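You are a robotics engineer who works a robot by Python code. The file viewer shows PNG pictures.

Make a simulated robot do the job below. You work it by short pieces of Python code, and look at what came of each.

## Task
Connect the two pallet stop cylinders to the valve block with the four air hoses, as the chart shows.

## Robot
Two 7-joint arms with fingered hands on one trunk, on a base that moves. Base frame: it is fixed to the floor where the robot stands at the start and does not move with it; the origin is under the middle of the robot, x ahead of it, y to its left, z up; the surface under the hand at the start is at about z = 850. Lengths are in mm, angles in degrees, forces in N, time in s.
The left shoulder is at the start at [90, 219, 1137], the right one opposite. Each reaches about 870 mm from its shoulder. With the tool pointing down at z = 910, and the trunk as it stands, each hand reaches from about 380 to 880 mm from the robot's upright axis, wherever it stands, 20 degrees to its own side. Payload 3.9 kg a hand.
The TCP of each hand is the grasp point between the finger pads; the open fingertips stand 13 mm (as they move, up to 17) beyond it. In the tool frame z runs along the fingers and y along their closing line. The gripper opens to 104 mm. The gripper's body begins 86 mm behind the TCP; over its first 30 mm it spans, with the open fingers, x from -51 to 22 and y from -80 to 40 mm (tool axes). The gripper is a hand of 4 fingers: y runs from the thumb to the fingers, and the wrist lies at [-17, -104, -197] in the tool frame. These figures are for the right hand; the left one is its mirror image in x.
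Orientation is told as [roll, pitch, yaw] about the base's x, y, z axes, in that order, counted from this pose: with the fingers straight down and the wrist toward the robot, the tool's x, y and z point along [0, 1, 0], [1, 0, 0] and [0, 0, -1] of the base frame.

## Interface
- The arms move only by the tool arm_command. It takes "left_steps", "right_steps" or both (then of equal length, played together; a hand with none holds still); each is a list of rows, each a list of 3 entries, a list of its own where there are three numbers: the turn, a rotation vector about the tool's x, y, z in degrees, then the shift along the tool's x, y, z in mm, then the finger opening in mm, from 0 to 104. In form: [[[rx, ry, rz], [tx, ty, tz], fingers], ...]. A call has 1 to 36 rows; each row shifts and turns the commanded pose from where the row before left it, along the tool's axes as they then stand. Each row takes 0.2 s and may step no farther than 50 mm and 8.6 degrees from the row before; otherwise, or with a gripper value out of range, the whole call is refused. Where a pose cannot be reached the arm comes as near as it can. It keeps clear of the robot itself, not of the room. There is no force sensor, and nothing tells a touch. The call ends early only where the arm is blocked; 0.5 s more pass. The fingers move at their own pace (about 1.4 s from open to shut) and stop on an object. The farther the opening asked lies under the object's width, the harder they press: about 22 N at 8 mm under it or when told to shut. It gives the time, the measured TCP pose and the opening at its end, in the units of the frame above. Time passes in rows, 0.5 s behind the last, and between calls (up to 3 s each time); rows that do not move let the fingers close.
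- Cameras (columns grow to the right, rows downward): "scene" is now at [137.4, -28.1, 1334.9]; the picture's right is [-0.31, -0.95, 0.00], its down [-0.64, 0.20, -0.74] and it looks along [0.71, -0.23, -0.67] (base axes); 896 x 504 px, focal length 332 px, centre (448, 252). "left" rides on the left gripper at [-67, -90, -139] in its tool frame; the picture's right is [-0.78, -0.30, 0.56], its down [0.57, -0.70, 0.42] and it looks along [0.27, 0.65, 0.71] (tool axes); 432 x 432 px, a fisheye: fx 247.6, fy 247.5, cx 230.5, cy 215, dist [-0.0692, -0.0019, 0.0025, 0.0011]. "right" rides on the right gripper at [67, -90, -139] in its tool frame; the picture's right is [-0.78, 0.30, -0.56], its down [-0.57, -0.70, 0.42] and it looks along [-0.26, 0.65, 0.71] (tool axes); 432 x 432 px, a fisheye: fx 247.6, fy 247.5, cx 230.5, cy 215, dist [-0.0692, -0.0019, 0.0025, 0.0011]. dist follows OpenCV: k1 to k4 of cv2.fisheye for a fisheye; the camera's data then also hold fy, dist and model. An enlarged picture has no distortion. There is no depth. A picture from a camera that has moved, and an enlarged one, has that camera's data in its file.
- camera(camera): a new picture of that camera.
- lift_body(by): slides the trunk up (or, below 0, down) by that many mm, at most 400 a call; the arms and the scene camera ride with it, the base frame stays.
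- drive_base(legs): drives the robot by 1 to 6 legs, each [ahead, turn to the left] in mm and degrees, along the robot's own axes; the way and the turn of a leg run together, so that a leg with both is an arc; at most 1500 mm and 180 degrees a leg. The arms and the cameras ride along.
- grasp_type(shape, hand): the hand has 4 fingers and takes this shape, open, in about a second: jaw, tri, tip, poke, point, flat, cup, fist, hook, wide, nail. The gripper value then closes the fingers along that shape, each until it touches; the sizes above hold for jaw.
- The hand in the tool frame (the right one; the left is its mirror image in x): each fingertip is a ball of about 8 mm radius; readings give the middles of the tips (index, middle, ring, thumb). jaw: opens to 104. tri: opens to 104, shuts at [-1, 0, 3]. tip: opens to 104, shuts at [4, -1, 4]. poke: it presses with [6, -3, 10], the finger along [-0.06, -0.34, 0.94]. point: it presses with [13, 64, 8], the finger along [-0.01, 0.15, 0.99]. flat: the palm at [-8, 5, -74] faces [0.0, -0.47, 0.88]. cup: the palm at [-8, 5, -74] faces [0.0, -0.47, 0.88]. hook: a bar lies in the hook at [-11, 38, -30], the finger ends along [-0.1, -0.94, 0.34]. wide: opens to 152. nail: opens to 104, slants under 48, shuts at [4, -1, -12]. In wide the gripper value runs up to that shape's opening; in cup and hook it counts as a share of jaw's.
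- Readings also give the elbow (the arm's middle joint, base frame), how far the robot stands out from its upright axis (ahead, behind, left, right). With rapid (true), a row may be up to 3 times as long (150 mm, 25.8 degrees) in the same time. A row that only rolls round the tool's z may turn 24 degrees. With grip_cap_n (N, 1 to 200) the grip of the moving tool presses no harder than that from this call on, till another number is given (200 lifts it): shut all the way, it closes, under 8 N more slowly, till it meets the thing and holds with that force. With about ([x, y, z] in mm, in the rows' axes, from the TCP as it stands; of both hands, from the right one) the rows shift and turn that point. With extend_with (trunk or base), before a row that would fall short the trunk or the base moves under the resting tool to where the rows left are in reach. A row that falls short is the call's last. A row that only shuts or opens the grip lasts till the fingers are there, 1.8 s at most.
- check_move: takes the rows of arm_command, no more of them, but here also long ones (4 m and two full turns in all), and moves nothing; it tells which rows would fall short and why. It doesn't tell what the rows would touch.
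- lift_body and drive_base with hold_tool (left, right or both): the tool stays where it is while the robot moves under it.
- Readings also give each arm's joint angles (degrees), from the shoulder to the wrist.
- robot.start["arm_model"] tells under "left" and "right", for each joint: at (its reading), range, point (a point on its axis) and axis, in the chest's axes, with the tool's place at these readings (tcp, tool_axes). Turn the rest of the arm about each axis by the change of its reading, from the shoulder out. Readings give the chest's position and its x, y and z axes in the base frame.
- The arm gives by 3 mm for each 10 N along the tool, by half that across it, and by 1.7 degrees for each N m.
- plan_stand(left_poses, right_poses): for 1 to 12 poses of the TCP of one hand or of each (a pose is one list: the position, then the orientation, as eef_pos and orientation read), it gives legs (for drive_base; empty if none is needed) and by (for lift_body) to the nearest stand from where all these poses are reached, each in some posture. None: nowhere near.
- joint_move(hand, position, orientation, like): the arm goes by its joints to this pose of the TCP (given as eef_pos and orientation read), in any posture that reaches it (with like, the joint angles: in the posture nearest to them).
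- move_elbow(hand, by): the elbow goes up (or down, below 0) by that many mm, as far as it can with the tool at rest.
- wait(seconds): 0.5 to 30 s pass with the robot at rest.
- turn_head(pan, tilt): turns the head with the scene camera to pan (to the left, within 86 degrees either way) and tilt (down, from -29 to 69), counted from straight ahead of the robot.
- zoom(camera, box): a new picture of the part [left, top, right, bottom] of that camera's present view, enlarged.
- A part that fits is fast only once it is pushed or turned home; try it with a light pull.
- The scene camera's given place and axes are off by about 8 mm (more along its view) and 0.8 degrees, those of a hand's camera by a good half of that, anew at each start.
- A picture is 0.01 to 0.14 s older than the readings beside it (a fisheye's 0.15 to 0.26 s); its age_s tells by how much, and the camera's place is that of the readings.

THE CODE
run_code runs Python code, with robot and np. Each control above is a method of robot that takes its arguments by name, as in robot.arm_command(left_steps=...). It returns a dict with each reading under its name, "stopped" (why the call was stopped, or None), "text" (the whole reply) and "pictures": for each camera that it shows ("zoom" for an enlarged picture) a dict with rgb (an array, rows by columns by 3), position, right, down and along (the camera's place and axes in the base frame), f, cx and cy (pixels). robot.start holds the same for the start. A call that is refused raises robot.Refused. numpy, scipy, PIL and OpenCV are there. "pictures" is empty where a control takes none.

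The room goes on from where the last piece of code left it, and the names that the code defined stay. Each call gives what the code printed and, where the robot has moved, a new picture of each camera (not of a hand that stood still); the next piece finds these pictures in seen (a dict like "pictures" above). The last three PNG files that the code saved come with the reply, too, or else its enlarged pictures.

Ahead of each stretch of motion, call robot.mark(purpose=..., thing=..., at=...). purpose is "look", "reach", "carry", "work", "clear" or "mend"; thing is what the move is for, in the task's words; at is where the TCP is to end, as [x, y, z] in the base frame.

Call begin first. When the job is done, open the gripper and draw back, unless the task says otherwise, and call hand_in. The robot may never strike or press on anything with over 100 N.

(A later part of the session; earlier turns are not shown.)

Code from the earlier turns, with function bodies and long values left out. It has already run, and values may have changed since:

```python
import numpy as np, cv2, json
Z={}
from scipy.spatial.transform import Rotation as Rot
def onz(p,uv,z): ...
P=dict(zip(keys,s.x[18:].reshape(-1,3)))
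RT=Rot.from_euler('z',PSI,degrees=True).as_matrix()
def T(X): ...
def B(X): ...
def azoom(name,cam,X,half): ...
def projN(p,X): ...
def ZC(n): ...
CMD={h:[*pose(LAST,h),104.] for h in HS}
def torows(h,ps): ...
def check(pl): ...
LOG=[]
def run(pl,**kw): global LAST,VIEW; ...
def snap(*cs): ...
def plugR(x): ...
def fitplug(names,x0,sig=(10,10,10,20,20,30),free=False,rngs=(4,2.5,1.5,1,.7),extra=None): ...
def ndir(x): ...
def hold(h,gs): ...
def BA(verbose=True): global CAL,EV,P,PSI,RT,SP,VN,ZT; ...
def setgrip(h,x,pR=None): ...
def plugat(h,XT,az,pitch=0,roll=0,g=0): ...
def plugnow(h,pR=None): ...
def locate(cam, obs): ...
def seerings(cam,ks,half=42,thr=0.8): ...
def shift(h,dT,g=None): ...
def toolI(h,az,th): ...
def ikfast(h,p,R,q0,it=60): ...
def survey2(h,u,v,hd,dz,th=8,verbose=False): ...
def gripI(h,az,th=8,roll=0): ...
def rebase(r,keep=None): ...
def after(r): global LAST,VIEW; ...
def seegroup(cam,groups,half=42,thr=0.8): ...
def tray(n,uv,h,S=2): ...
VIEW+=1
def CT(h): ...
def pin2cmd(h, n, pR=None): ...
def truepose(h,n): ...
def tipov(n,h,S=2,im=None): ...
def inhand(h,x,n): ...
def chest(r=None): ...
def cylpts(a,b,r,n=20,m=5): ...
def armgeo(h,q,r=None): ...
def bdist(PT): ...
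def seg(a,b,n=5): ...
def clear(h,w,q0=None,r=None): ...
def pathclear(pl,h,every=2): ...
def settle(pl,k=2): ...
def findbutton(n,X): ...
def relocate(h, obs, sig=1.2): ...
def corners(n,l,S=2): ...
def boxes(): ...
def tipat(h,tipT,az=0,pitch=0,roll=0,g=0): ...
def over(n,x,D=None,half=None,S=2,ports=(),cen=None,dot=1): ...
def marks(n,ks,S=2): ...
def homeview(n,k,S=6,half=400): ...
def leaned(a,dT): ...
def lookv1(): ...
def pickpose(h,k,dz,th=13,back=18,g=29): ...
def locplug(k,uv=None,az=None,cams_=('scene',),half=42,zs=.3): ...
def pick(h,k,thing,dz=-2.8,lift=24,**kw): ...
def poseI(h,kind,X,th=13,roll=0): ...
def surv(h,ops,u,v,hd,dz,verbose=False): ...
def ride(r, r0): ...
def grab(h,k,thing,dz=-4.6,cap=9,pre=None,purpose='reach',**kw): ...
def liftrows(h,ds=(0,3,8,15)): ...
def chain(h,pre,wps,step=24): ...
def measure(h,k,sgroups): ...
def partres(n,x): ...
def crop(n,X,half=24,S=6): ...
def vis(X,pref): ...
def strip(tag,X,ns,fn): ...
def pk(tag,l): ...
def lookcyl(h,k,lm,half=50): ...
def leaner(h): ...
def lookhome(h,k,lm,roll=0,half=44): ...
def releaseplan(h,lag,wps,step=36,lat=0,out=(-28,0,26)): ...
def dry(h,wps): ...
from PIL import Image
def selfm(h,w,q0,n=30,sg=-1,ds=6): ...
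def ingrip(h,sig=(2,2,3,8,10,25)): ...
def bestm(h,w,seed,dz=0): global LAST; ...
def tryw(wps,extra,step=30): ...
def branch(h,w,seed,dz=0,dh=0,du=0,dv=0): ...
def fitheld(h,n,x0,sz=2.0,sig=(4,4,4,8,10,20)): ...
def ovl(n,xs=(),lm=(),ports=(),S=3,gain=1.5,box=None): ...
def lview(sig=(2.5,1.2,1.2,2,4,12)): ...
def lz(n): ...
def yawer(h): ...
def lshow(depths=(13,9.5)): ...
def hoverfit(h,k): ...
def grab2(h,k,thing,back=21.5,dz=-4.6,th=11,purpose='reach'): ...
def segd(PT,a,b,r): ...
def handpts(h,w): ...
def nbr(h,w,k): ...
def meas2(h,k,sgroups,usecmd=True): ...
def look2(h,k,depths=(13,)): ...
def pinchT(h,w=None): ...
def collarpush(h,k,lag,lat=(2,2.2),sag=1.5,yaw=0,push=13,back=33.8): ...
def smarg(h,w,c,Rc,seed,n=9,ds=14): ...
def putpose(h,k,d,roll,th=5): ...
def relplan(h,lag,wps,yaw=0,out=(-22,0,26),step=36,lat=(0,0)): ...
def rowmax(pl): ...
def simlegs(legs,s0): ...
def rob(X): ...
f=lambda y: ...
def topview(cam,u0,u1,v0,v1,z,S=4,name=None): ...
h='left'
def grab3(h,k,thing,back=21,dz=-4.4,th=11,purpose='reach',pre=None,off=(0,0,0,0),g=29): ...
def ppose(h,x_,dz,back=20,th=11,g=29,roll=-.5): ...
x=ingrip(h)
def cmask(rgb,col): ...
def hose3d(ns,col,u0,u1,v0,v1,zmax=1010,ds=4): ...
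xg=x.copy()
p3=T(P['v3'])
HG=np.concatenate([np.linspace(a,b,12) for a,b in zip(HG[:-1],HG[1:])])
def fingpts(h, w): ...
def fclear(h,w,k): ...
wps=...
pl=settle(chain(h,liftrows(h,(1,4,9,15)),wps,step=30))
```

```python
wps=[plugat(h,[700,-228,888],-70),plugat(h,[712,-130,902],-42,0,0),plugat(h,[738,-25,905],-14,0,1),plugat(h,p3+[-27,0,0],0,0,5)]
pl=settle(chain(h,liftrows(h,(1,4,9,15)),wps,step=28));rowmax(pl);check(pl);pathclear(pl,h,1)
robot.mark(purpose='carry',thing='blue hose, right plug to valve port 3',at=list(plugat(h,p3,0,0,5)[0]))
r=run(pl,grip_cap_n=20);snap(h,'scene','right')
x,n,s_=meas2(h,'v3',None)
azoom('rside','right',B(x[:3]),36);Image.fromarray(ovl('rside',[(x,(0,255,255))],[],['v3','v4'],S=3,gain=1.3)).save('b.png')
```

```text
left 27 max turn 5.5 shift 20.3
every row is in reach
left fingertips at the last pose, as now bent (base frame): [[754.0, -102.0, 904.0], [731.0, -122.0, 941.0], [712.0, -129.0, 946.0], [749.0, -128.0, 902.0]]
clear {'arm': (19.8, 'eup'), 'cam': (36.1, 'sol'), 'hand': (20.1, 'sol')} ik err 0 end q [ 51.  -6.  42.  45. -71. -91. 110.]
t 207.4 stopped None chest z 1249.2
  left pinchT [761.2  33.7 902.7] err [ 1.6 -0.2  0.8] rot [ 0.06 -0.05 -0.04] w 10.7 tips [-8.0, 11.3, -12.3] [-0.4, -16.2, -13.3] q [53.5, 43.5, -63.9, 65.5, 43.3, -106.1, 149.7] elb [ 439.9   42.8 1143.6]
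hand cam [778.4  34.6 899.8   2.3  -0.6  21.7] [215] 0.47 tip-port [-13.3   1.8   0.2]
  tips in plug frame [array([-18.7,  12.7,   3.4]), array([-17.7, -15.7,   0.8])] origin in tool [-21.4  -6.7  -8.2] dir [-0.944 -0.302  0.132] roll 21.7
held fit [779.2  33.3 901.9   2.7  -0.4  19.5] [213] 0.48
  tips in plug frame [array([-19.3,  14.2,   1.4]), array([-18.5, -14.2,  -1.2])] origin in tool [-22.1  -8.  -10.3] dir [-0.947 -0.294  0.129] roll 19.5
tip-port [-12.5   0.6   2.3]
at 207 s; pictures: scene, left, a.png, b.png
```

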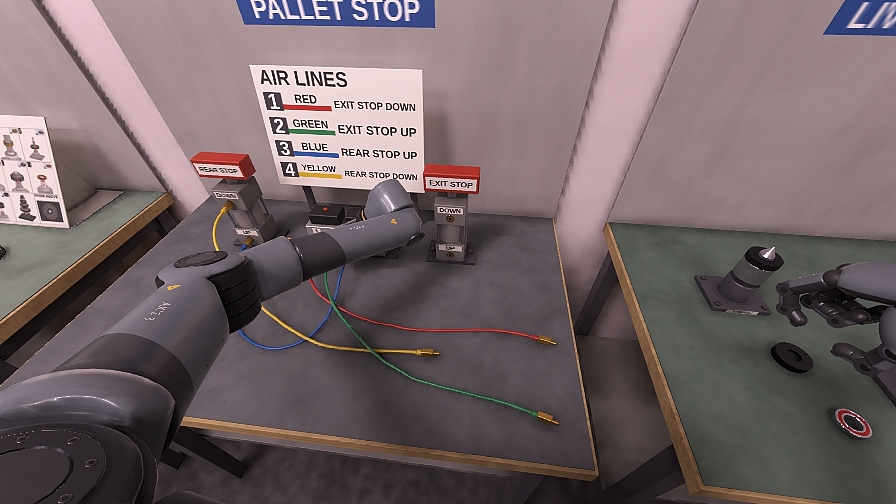

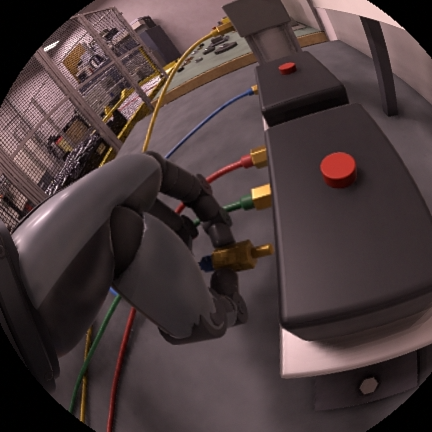

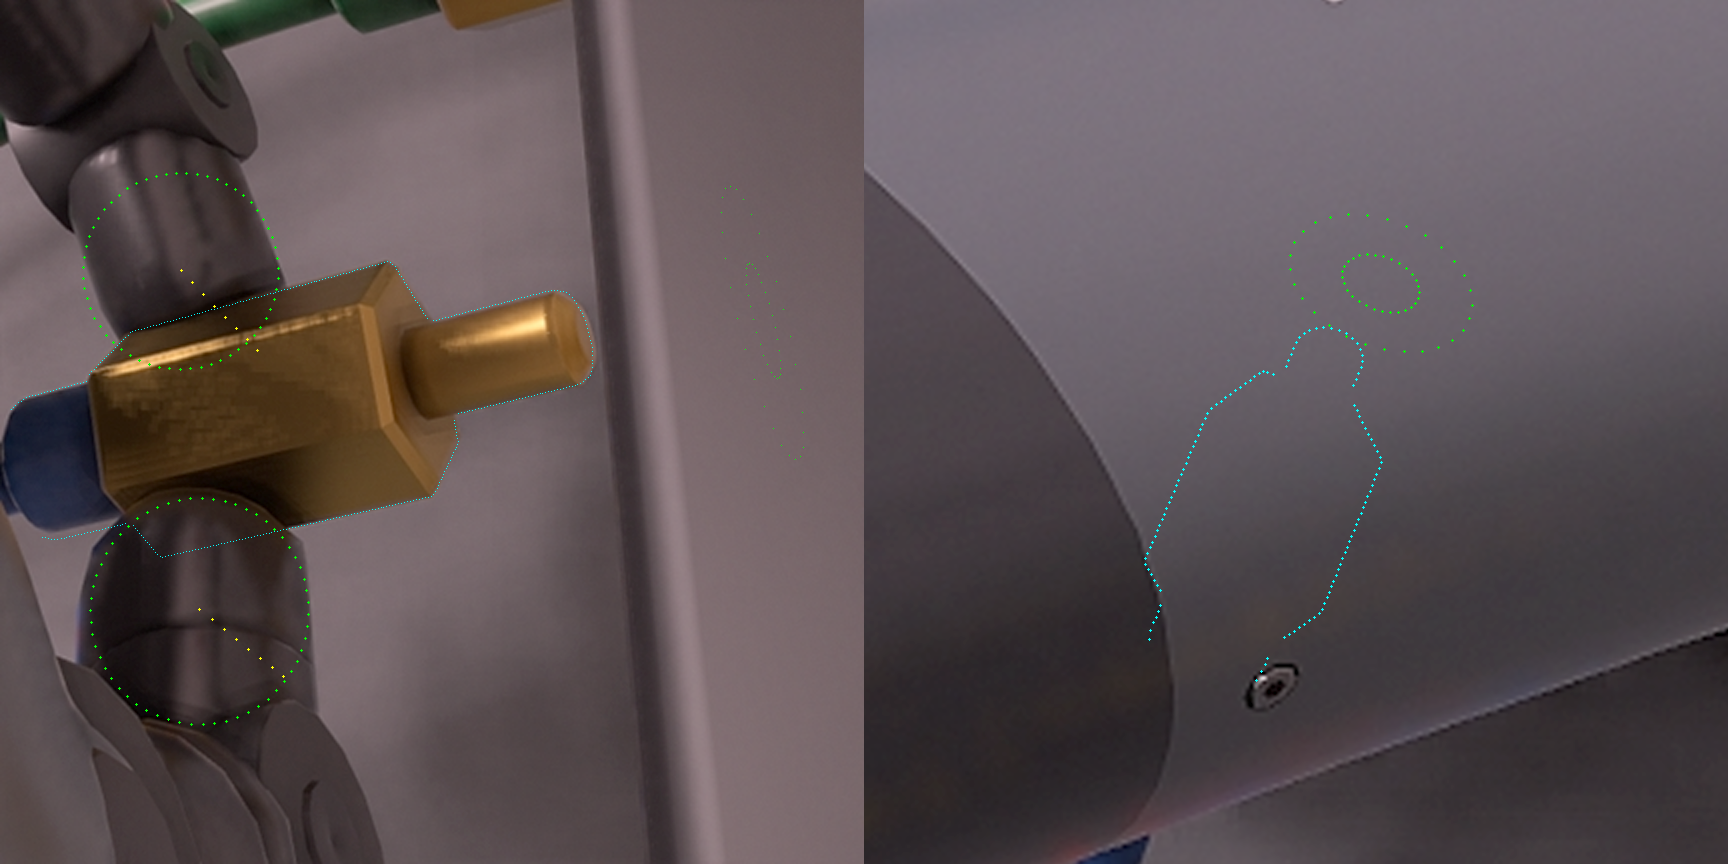

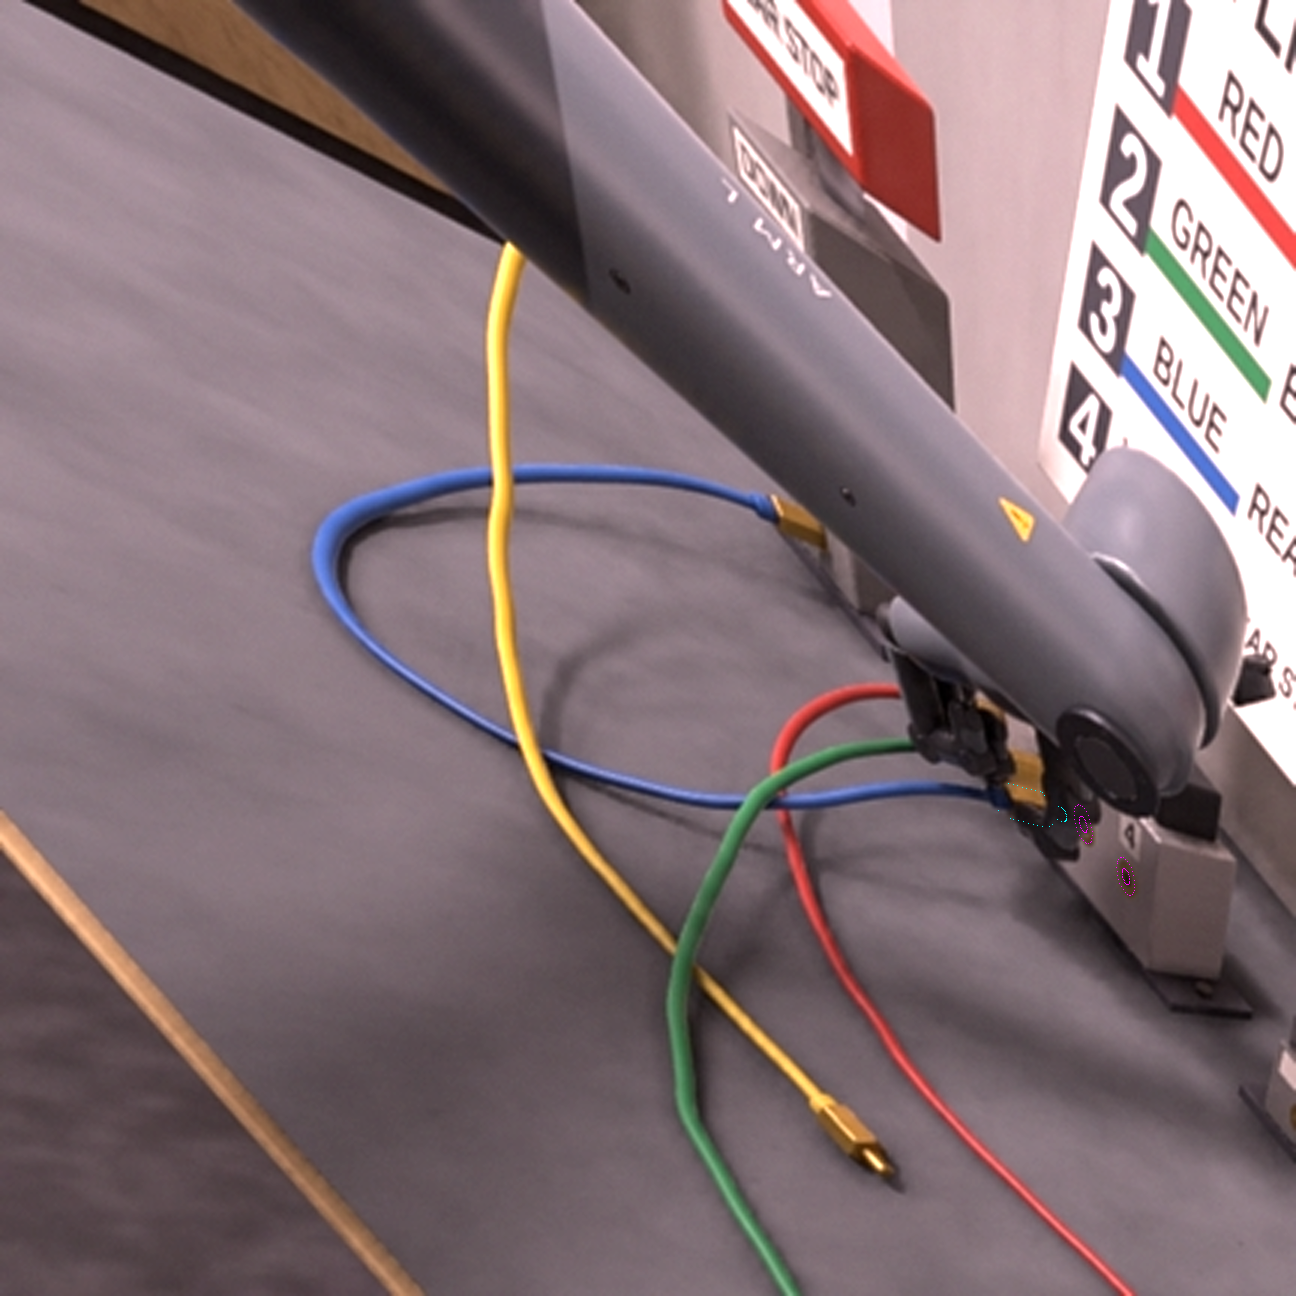

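```python
m1='l%dv2'%VIEW;azoom(m1,h,(P['v2']+P['v1'])/2+B([-20,0,0]),42);m2='l%db2'%VIEW;azoom(m2,h,P['b2'],40)
out=[]
for k,ro in (('v2',20),('v1',0)):
    best=None
    for dr in (-20,0,20):
        o=fitplug([m1],np.r_[T(P[k]),0,0,ro+dr],sig=(2,2,.01,2,2,20))
        if best is None or sum(o[2])/o[3]**.3>sum(best[2])/best[3]**.3:best=o
    xv=best[0];print(k,xv[:3]-T(P[k]),xv[3:],best[2:],'rear',xv[:3]-23*ndir(xv)-T(P[k]));out.append((xv,(0,255,255)))
seegroup('right',[['v4']],half=36)
a=ovl(m1,out,S=2,gain=1.2);b=marks(m2,['b2','pVR'])
n2='r%dv4'%VIEW;c_=projN(ZC(n2),B(x[:3])).astype(int);cz=ovl(n2,[(x,(0,255,255))],[],['v3','v4'],S=12,gain=1.6,box=(c_[0]-40,c_[1]-32,c_[0]+40,c_[1]+40))
Image.fromarray(np.hstack([a,b])).save('a.png');Image.fromarray(cz).save('b.png')
```

```text
v2 [-0.9 -1.5 -0. ] [-6.5  8.1  9.9] ([107], np.float64(0.631265232910942)) rear [-23.5   1.1  -3.2]
v1 [-0.  -2.2 -0. ] [ -0.2   0.4 -19.5] ([98], np.float64(0.32030013425525483)) rear [-23.   -2.1  -0.2]
r70v4 v4 0.62 [1.8 0.2]
l70b2 b2 [344.6 477.9]
l70b2 pVR [ 446.2 3031.7]
at 207 s; pictures: a.png, b.png
```

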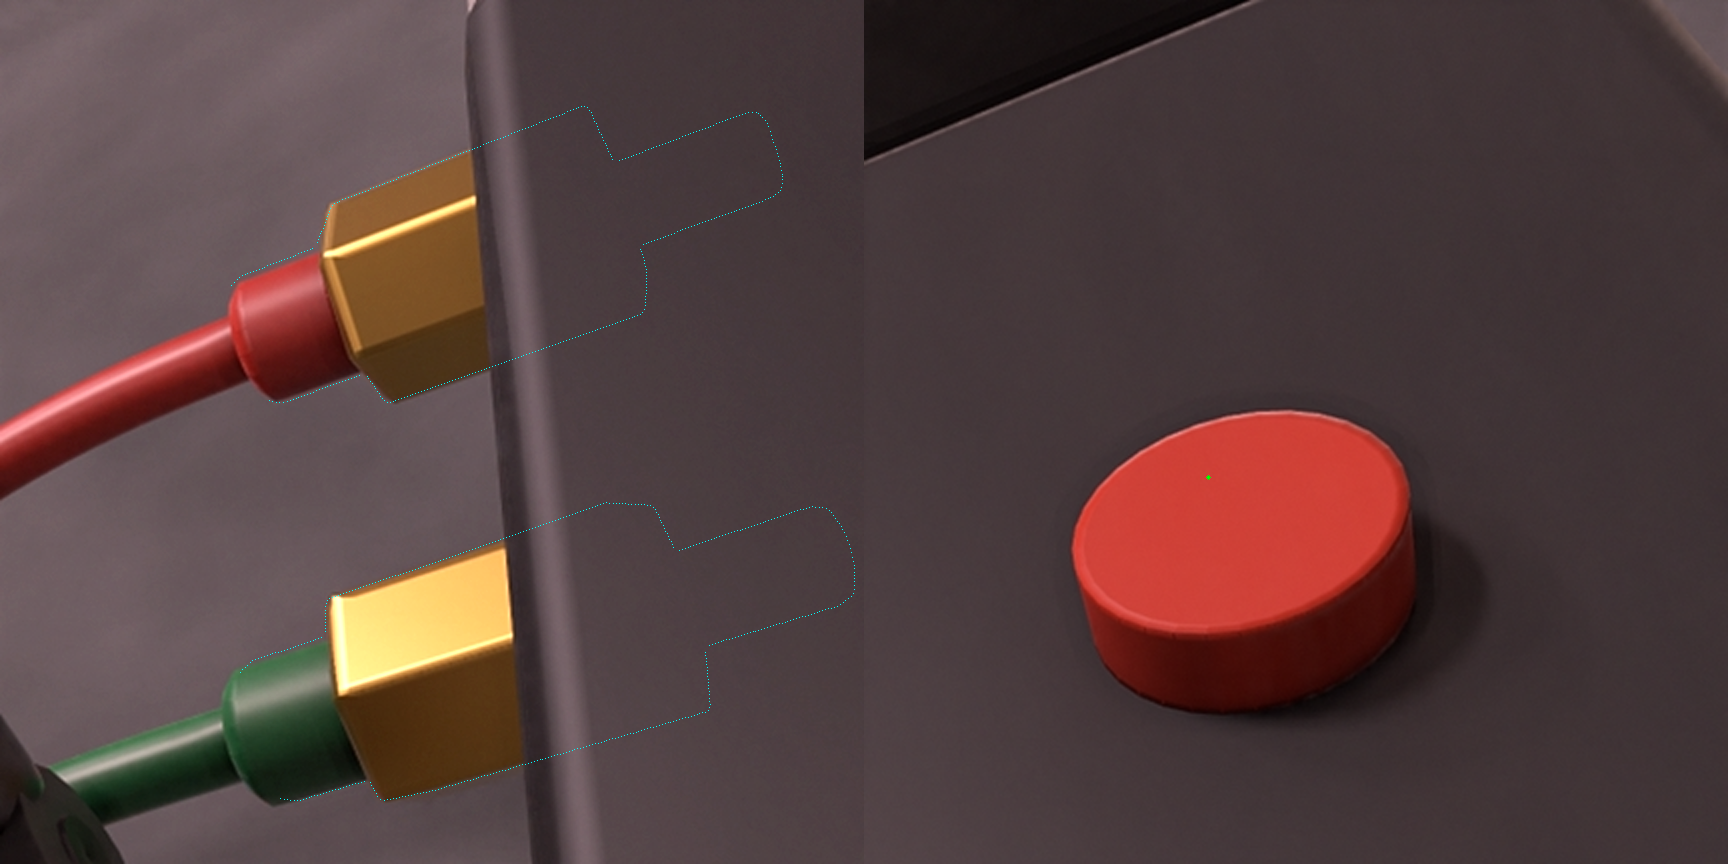

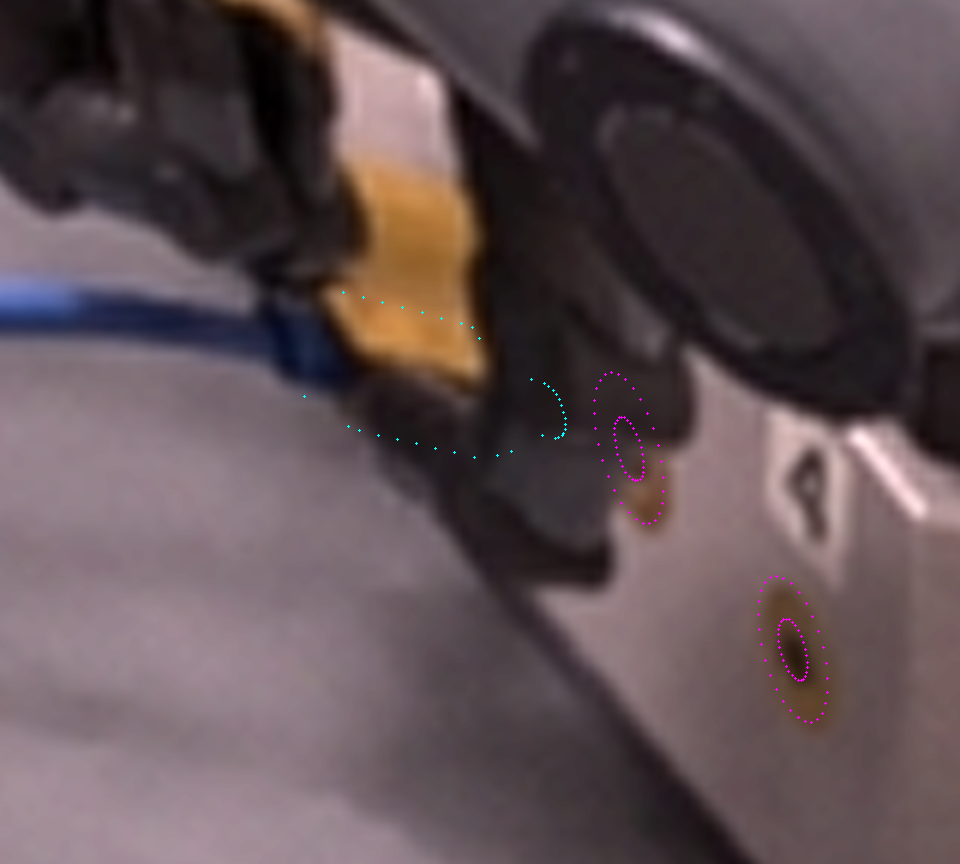

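```python
xx=x.copy();xx[:3]+=np.array([-12.8,1.2,2.9])-(x[:3]+13*ndir(x)-p3);setgrip(h,xx);x3=x.copy()
ws=[tipat(h,p3+d,a_,0,0) for d,a_ in (([-11,.5,1.6],2),([-8,-.1,.1],1.2),([-4.5,-.3,-.3],.6),([-1,-.2,-.2],.4),([2,-.1,-.1],.3),([4.5,0,0],.3),([6.5,0,0],.3))]
pl=settle({h:ws});check(pl);print(clear(h,ws[-1])[2:],fclear(h,ws[-1],'v2'))
robot.mark(purpose='work',thing='push the blue plug into valve port 3',at=list(plugat(h,p3,0,0,0)[0]))
r=run(pl,grip_cap_n=20);snap(h,'right')
def look3(h,k,xin,lm=None):
    # overlay: the plug as it sat in the hand (red) and at home (cyan)
    p=T(P[k]);n='%s%df'%(h[0],VIEW);azoom(n,h,B(p+[-22,0,0]),50);pp,RR=truepose(h,n);o,Rr,ro=xin
    e=Rot.from_matrix(RT.T@RR@Rr).as_euler('ZYX',degrees=True);xi=np.r_[T(pp+RR@o),e[0],-e[1],e[2]+ro];print('in-hand tip-port by reading',xi[:3]+13*ndir(xi)-p)
    a=tipov(n,h,im=ovl(n,[(xi,(255,0,0)),(np.r_[p,0,0,xi[5]],(0,255,255))],S=2,gain=1.2))
    n2='r%ds'%VIEW;azoom(n2,'right',B(p+[-15,0,0]),36);c_=np.clip(projN(ZC(n2),B(p+[-15,0,0])).astype(int),36,396)
    b=ovl(n2,[(np.r_[p,0,0,xi[5]],(0,255,255))],[],[k]+(lm or []),S=12,gain=1.6,box=(c_[0]-36,c_[1]-36,c_[0]+36,c_[1]+36))
    Image.fromarray(np.hstack([a,b])).save('a.png')
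GRc=(CMD[h][1].T@(B(x3[:3])-CMD[h][0]),)
pR=LOG[-2][h];XIN3=(pR[1].T@(B(x3[:3])-pR[0]),pR[1].T@plugR(np.r_[x3[:5],0]),x3[5])
look3(h,'v3',XIN3,['v4'])
```

```text
every row is in reach
left fingertips at the last pose, as now bent (base frame): [[773.0, -105.0, 900.0], [749.0, -124.0, 940.0], [730.0, -128.0, 944.0], [768.0, -132.0, 899.0]]
('arm', (32.0, 'sol'), 'cam', (34.7, 'sol'), 'hand', (4.1, 'sol')) [1.6, 2.9]
t 209.7 stopped None chest z 1249.8
  left pinchT [776.8  35.2 898.7] err [-2.2  1.1 -0.2] rot [0.02 0.11 0.28] w 10.0 tips [-8.0, 11.3, -12.3] [-0.5, -14.2, -14.2] q [55.3, 40.8, -65.5, 59.3, 42.3, -102.2, 146.4] elb [ 444.9   30.2 1146.7]
in-hand tip-port by reading [ 3.8  1.3 -1. ]
at 210 s; pictures: scene, left, a.png
```

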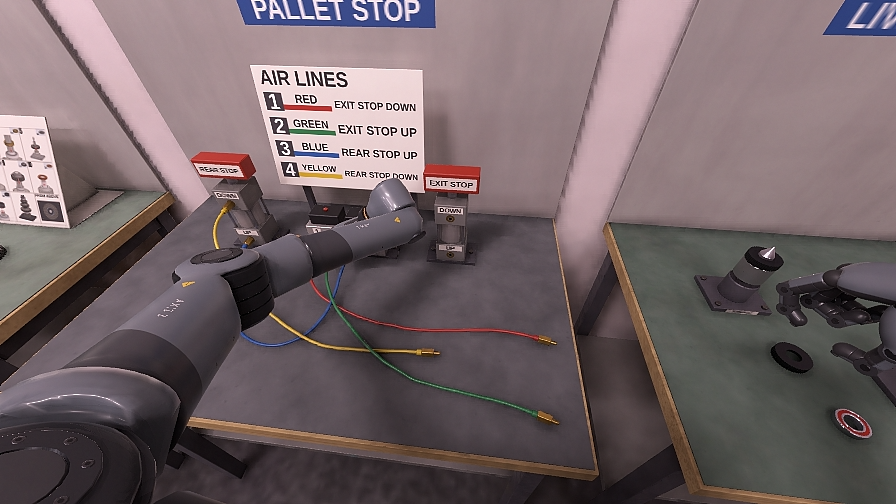

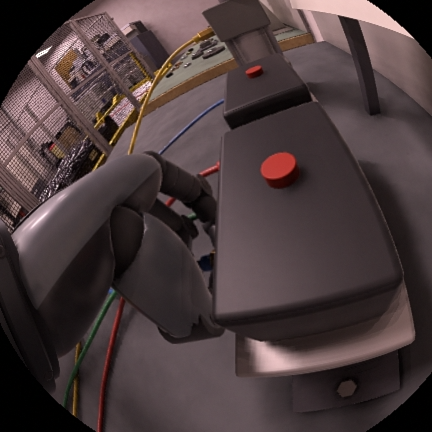

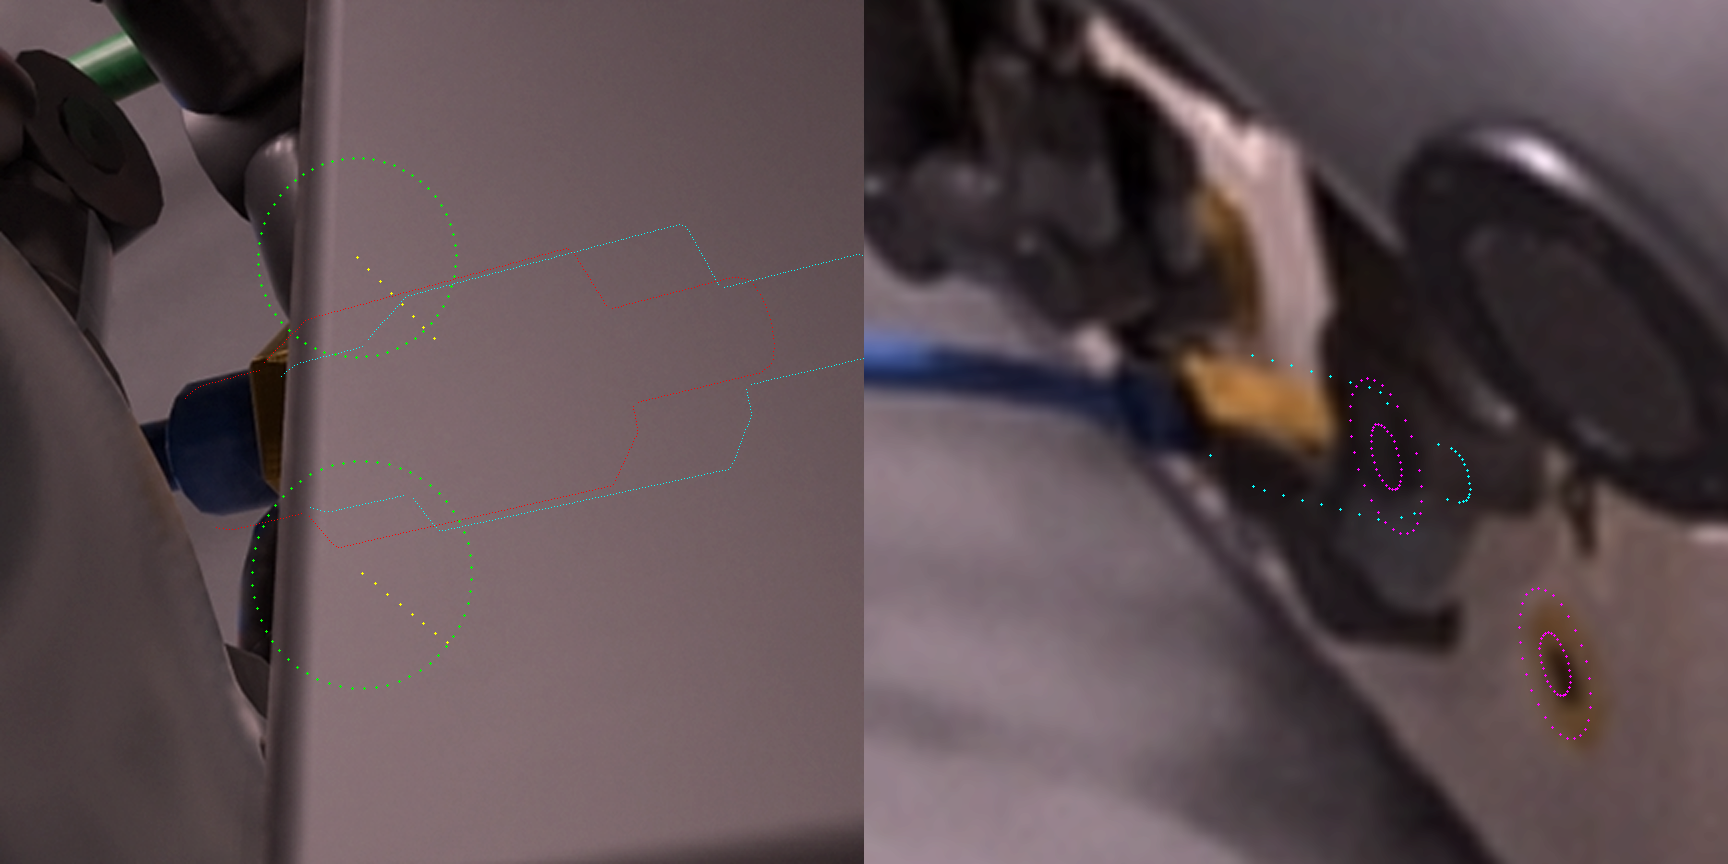

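```python
yw=yawer(h)
ws=[yw(a,[d,l,z]) for a,d,l,z in ((.5,2,-.3,.2),(1,4,-.6,.4),(1.5,5.8,-.9,.7),(2,7.2,-1.1,.9))]
pl=settle({h:ws});print(clear(h,ws[-1])[2:],fclear(h,ws[-1],'v2'))
r=run(pl,grip_cap_n=20);snap(h,'right');look3(h,'v3',XIN3,['v4'])
```

```text
('arm', (30.8, 'sol'), 'cam', (36.3, 'chart1005'), 'hand', (-0.2, 'valve')) [0.9, 4.4]
t 211.0 stopped None chest z 1249.5
  left pinchT [782.7  35.4 900.3] err [-3.5  2.4  0.5] rot [ 0.12  0.02 -0.02] w 9.6 tips [-8.0, 11.3, -12.3] [1.9, -12.1, -15.0] q [55.7, 40.6, -66.1, 58.6, 41.6, -100.9, 144.4] elb [ 448.7   25.5 1145.9]
in-hand tip-port by reading [8.7 0.8 1.3]
at 211 s; pictures: scene, left, a.png
```

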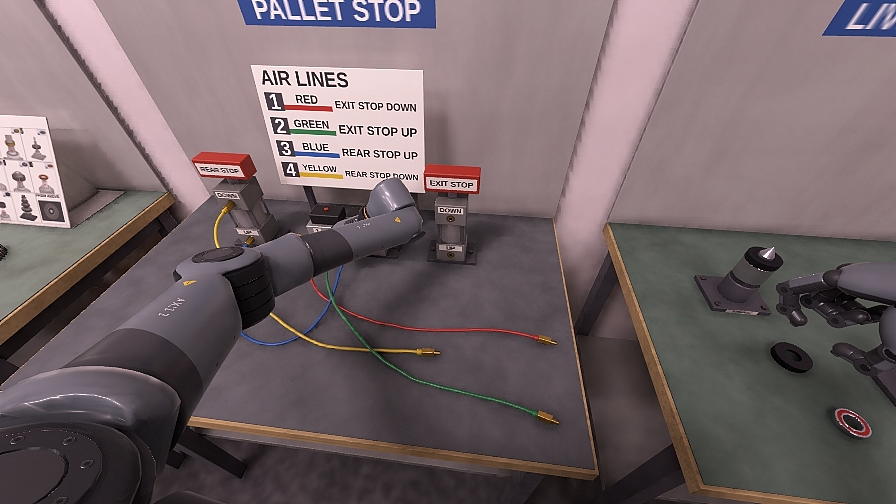

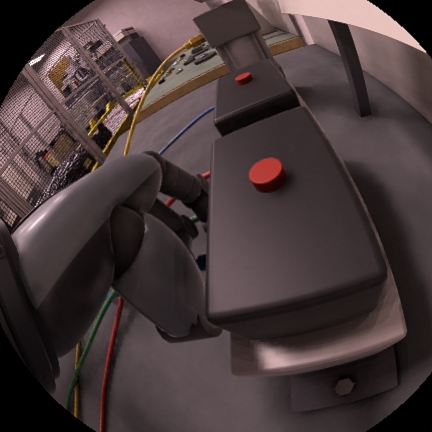

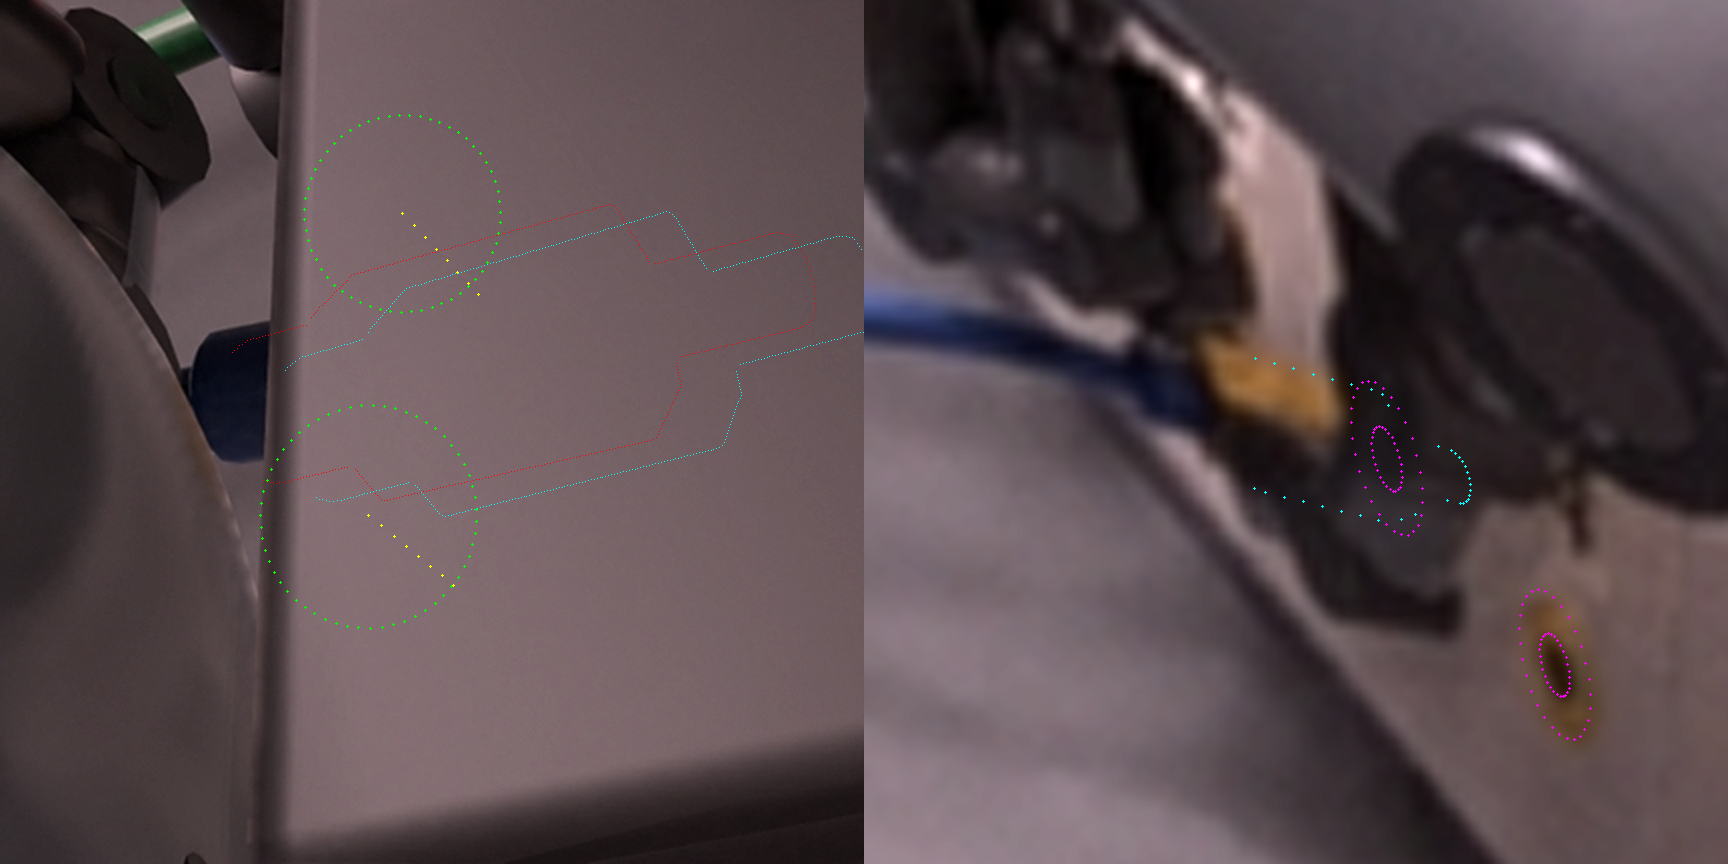

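```python
yw=yawer(h)
ws=[yw(a,[d,l,z]) for a,d,l,z in ((.3,0,-1.3,-.7),(.7,.7,-2.4,-1.3),(1,1.8,-2.9,-1.5),(1.3,2.8,-3.1,-1.5))]
pl=settle({h:ws});print(clear(h,ws[-1])[2:],fclear(h,ws[-1],'v2'))
r=run(pl,grip_cap_n=21);snap(h,'right');look3(h,'v3',XIN3,['v4'])
```

```text
('arm', (30.9, 'sol'), 'cam', (35.1, 'chart1005'), 'hand', (-1.9, 'valve')) [3.4, 7.6]
t 212.3 stopped None chest z 1249.5
  left pinchT [783.1  33.  898.3] err [-5.8  3.1 -0. ] rot [ 0.37 -0.17  0.76] w 9.5 tips [-8.0, 11.3, -12.3] [0.3, -13.7, -13.6] q [55.7, 40.3, -66.4, 58.3, 41.2, -100.4, 144.0] elb [ 448.6   23.6 1145.5]
in-hand tip-port by reading [10.6 -1.1  0.3]
at 212 s; pictures: scene, a.png
```

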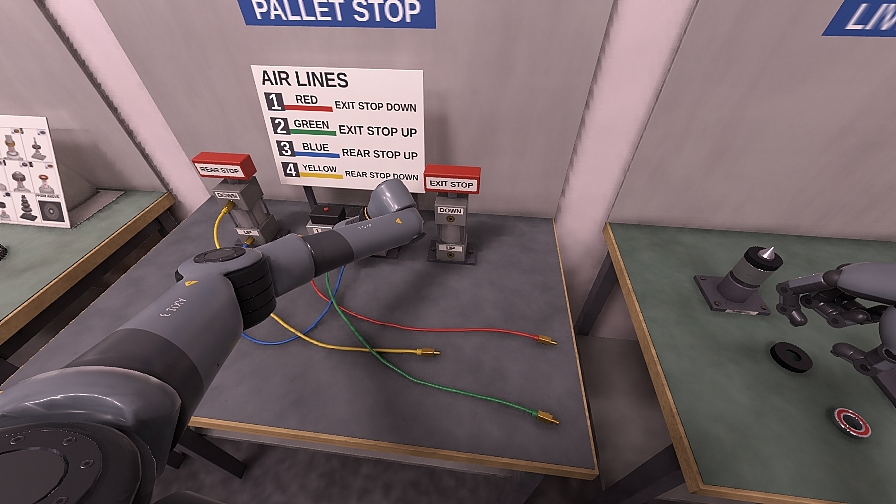

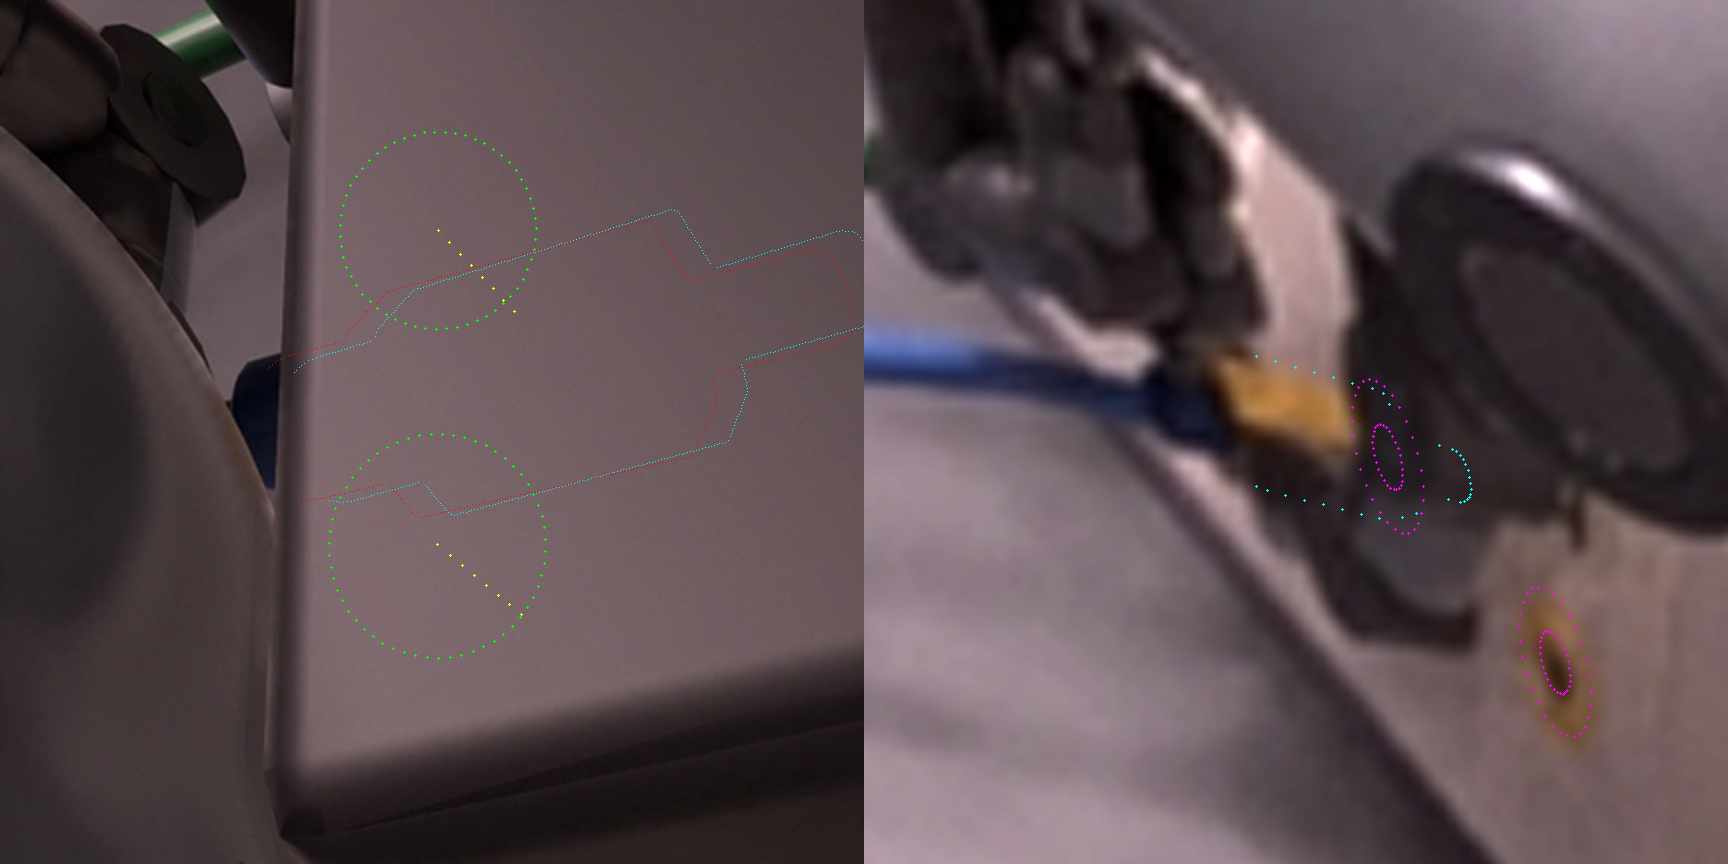

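```python
def collarpush(h,k,lag,lat=(2,2.2),off=(0,1.5),yaw=0,push=13,back=33.8,g=22):
    p=T(P[k]);c=pinchT(h);tgt=p+[-back,off[0],off[1]];d=tgt-c;yw=yawer(h);sg=1 if h=='right' else -1;L_=np.array([0,d[1],d[2]])
    ws=[yw(0,[-lag*.45,0,0]+.5*L_),yw(0,[-lag+1.3,0,0]+L_),yw(0,[-lag+1.3,0,0]+L_,g),yw(yaw*.4,[-lag-3,0,0]+L_,g),yw(yaw*.8,[(d[0]-lag-3)/2-1,0,0]+L_,g),yw(yaw,d,g),yw(yaw,d,g),yw(yaw,d,0)]
    for s in np.array([.2,.4,.58,.74,.88,1]):
        f=max(0,(s-.25)/.75);ws.append(yw(yaw,d+[push*s,sg*lat[0]*f,lat[1]*f],0))
    return settle({h:ws})
pl=collarpush(h,'v3',5.5,lat=(2.3,.5),off=(-1,-1),yaw=-1.5,back=34.3,push=13.5,g=21);check(pl);print([pinchT(h,w).round(1) for w in pl[h]])
robot.mark(purpose='work',thing='take the blue plug by its collar and press it home in port 3',at=list(pl[h][-1][0]))
r=run(pl,grip_cap_n=20);snap(h,'right');look3(h,'v3',XIN3,['v4'])
```

```text
every row is in reach
left fingertips at the last pose, as now bent (base frame): [[778.0, -110.0, 900.0], [753.0, -128.0, 940.0], [734.0, -132.0, 944.0], [772.0, -135.0, 899.0]]
[array([786.4,  31.1, 898.4]), array([784.7,  32.3, 898.4]), array([784.7,  32.3, 898.4]), array([780.4,  32.3, 898.4]), array([774.4,  32.3, 898.4]), array([770.4,  32.3, 898.4]), array([770.4,  32.3, 898.4]), array([770.4,  32.3, 898.4]), array([773.1,  32.3, 898.4]), array([775.8,  31.9, 898.5]), array([778.2,  31.3, 898.7]), array([780.3,  30.8, 898.8]), array([782.2,  30.4, 898.9]), array([783.9,  30. , 898.9]), array([783.9,  30. , 898.9]), array([783.9,  30. , 898.9])]
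t 218.0 stopped None chest z 1250.7
  left pinchT [776.4  32.6 900.2] err [-7.5  2.6  1.2] rot [-0.05 -0.05  0.67] w 4.4 tips [-8.3, 9.2, -11.4] [1.2, -9.6, -14.8] q [55.7, 41.1, -66.6, 59.8, 42.7, -101.4, 145.8] elb [ 444.5   25.6 1144.8]
in-hand tip-port by reading [ 2.7 -0.4  1.3]
at 218 s; pictures: scene, left, a.png
```

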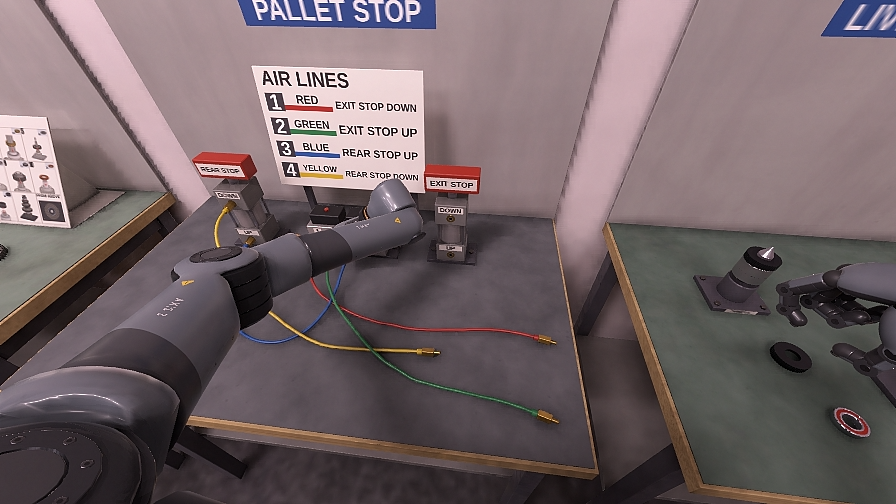

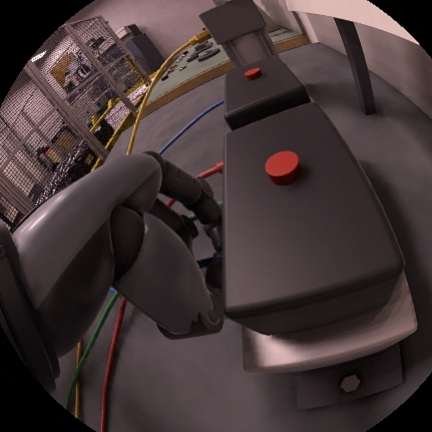

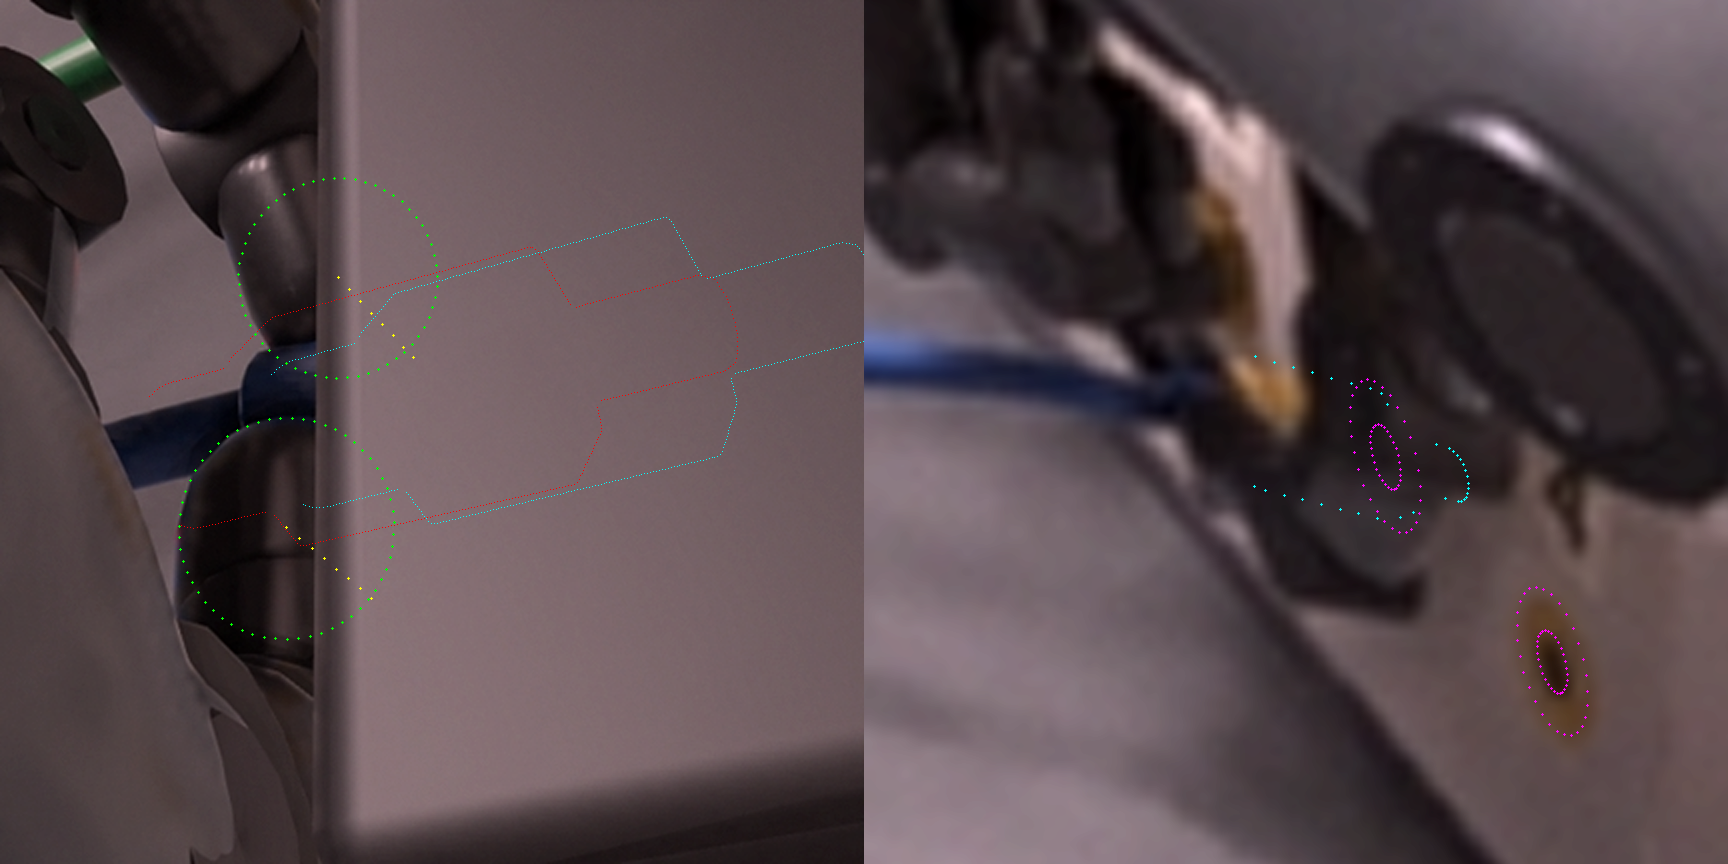

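```python
n='l%df'%VIEW;m1='l%dv1'%VIEW;azoom(m1,h,P['v1']+B([-30,0,0]),36);m2='l%db2'%VIEW;azoom(m2,h,P['b2'],40)
def btn(n):
    rgb=Z[n]['rgb'].astype(float);m=((rgb[...,0]/(rgb[...,1]+1))>2.2).astype(np.uint8);top=(m>0)&(rgb[...,1]>0.72*np.percentile(rgb[...,1][m>0],80))
    top=cv2.morphologyEx(top.astype(np.uint8),cv2.MORPH_OPEN,np.ones((5,5),np.uint8));cs,_=cv2.findContours(top,cv2.RETR_EXTERNAL,cv2.CHAIN_APPROX_NONE);e=cv2.fitEllipse(max(cs,key=len));return np.array(e[0])+.5,e[1]
u0,e0=btn('l70b2');u1,e1=btn(m2);zb=T(P['b2'])[2]
B0=onz(ZC('l70b2'),u0,zb);B1=onz(ZC(m2),u1,zb);print(e0,e1,T(P['b2']),T(B0),T(B1))
Image.fromarray(np.hstack([ovl(m1,[(np.r_[T(P['v1']),0,0,-19],(0,255,255)),(np.r_[T(P['v2']),0,0,10],(0,255,255))],S=2,gain=1.5),ovl(n,[(np.r_[p3,0,0,20],(0,255,255))],S=2,gain=2)])).save('a.png')
```

```text
(101.2927017211914, 168.08950805664062) (106.3934326171875, 175.47271728515625) [834.3  10.4 975.3] [834.6   8.  975.3] [833.1  11.7 975.3]
at 218 s; pictures: a.png
```

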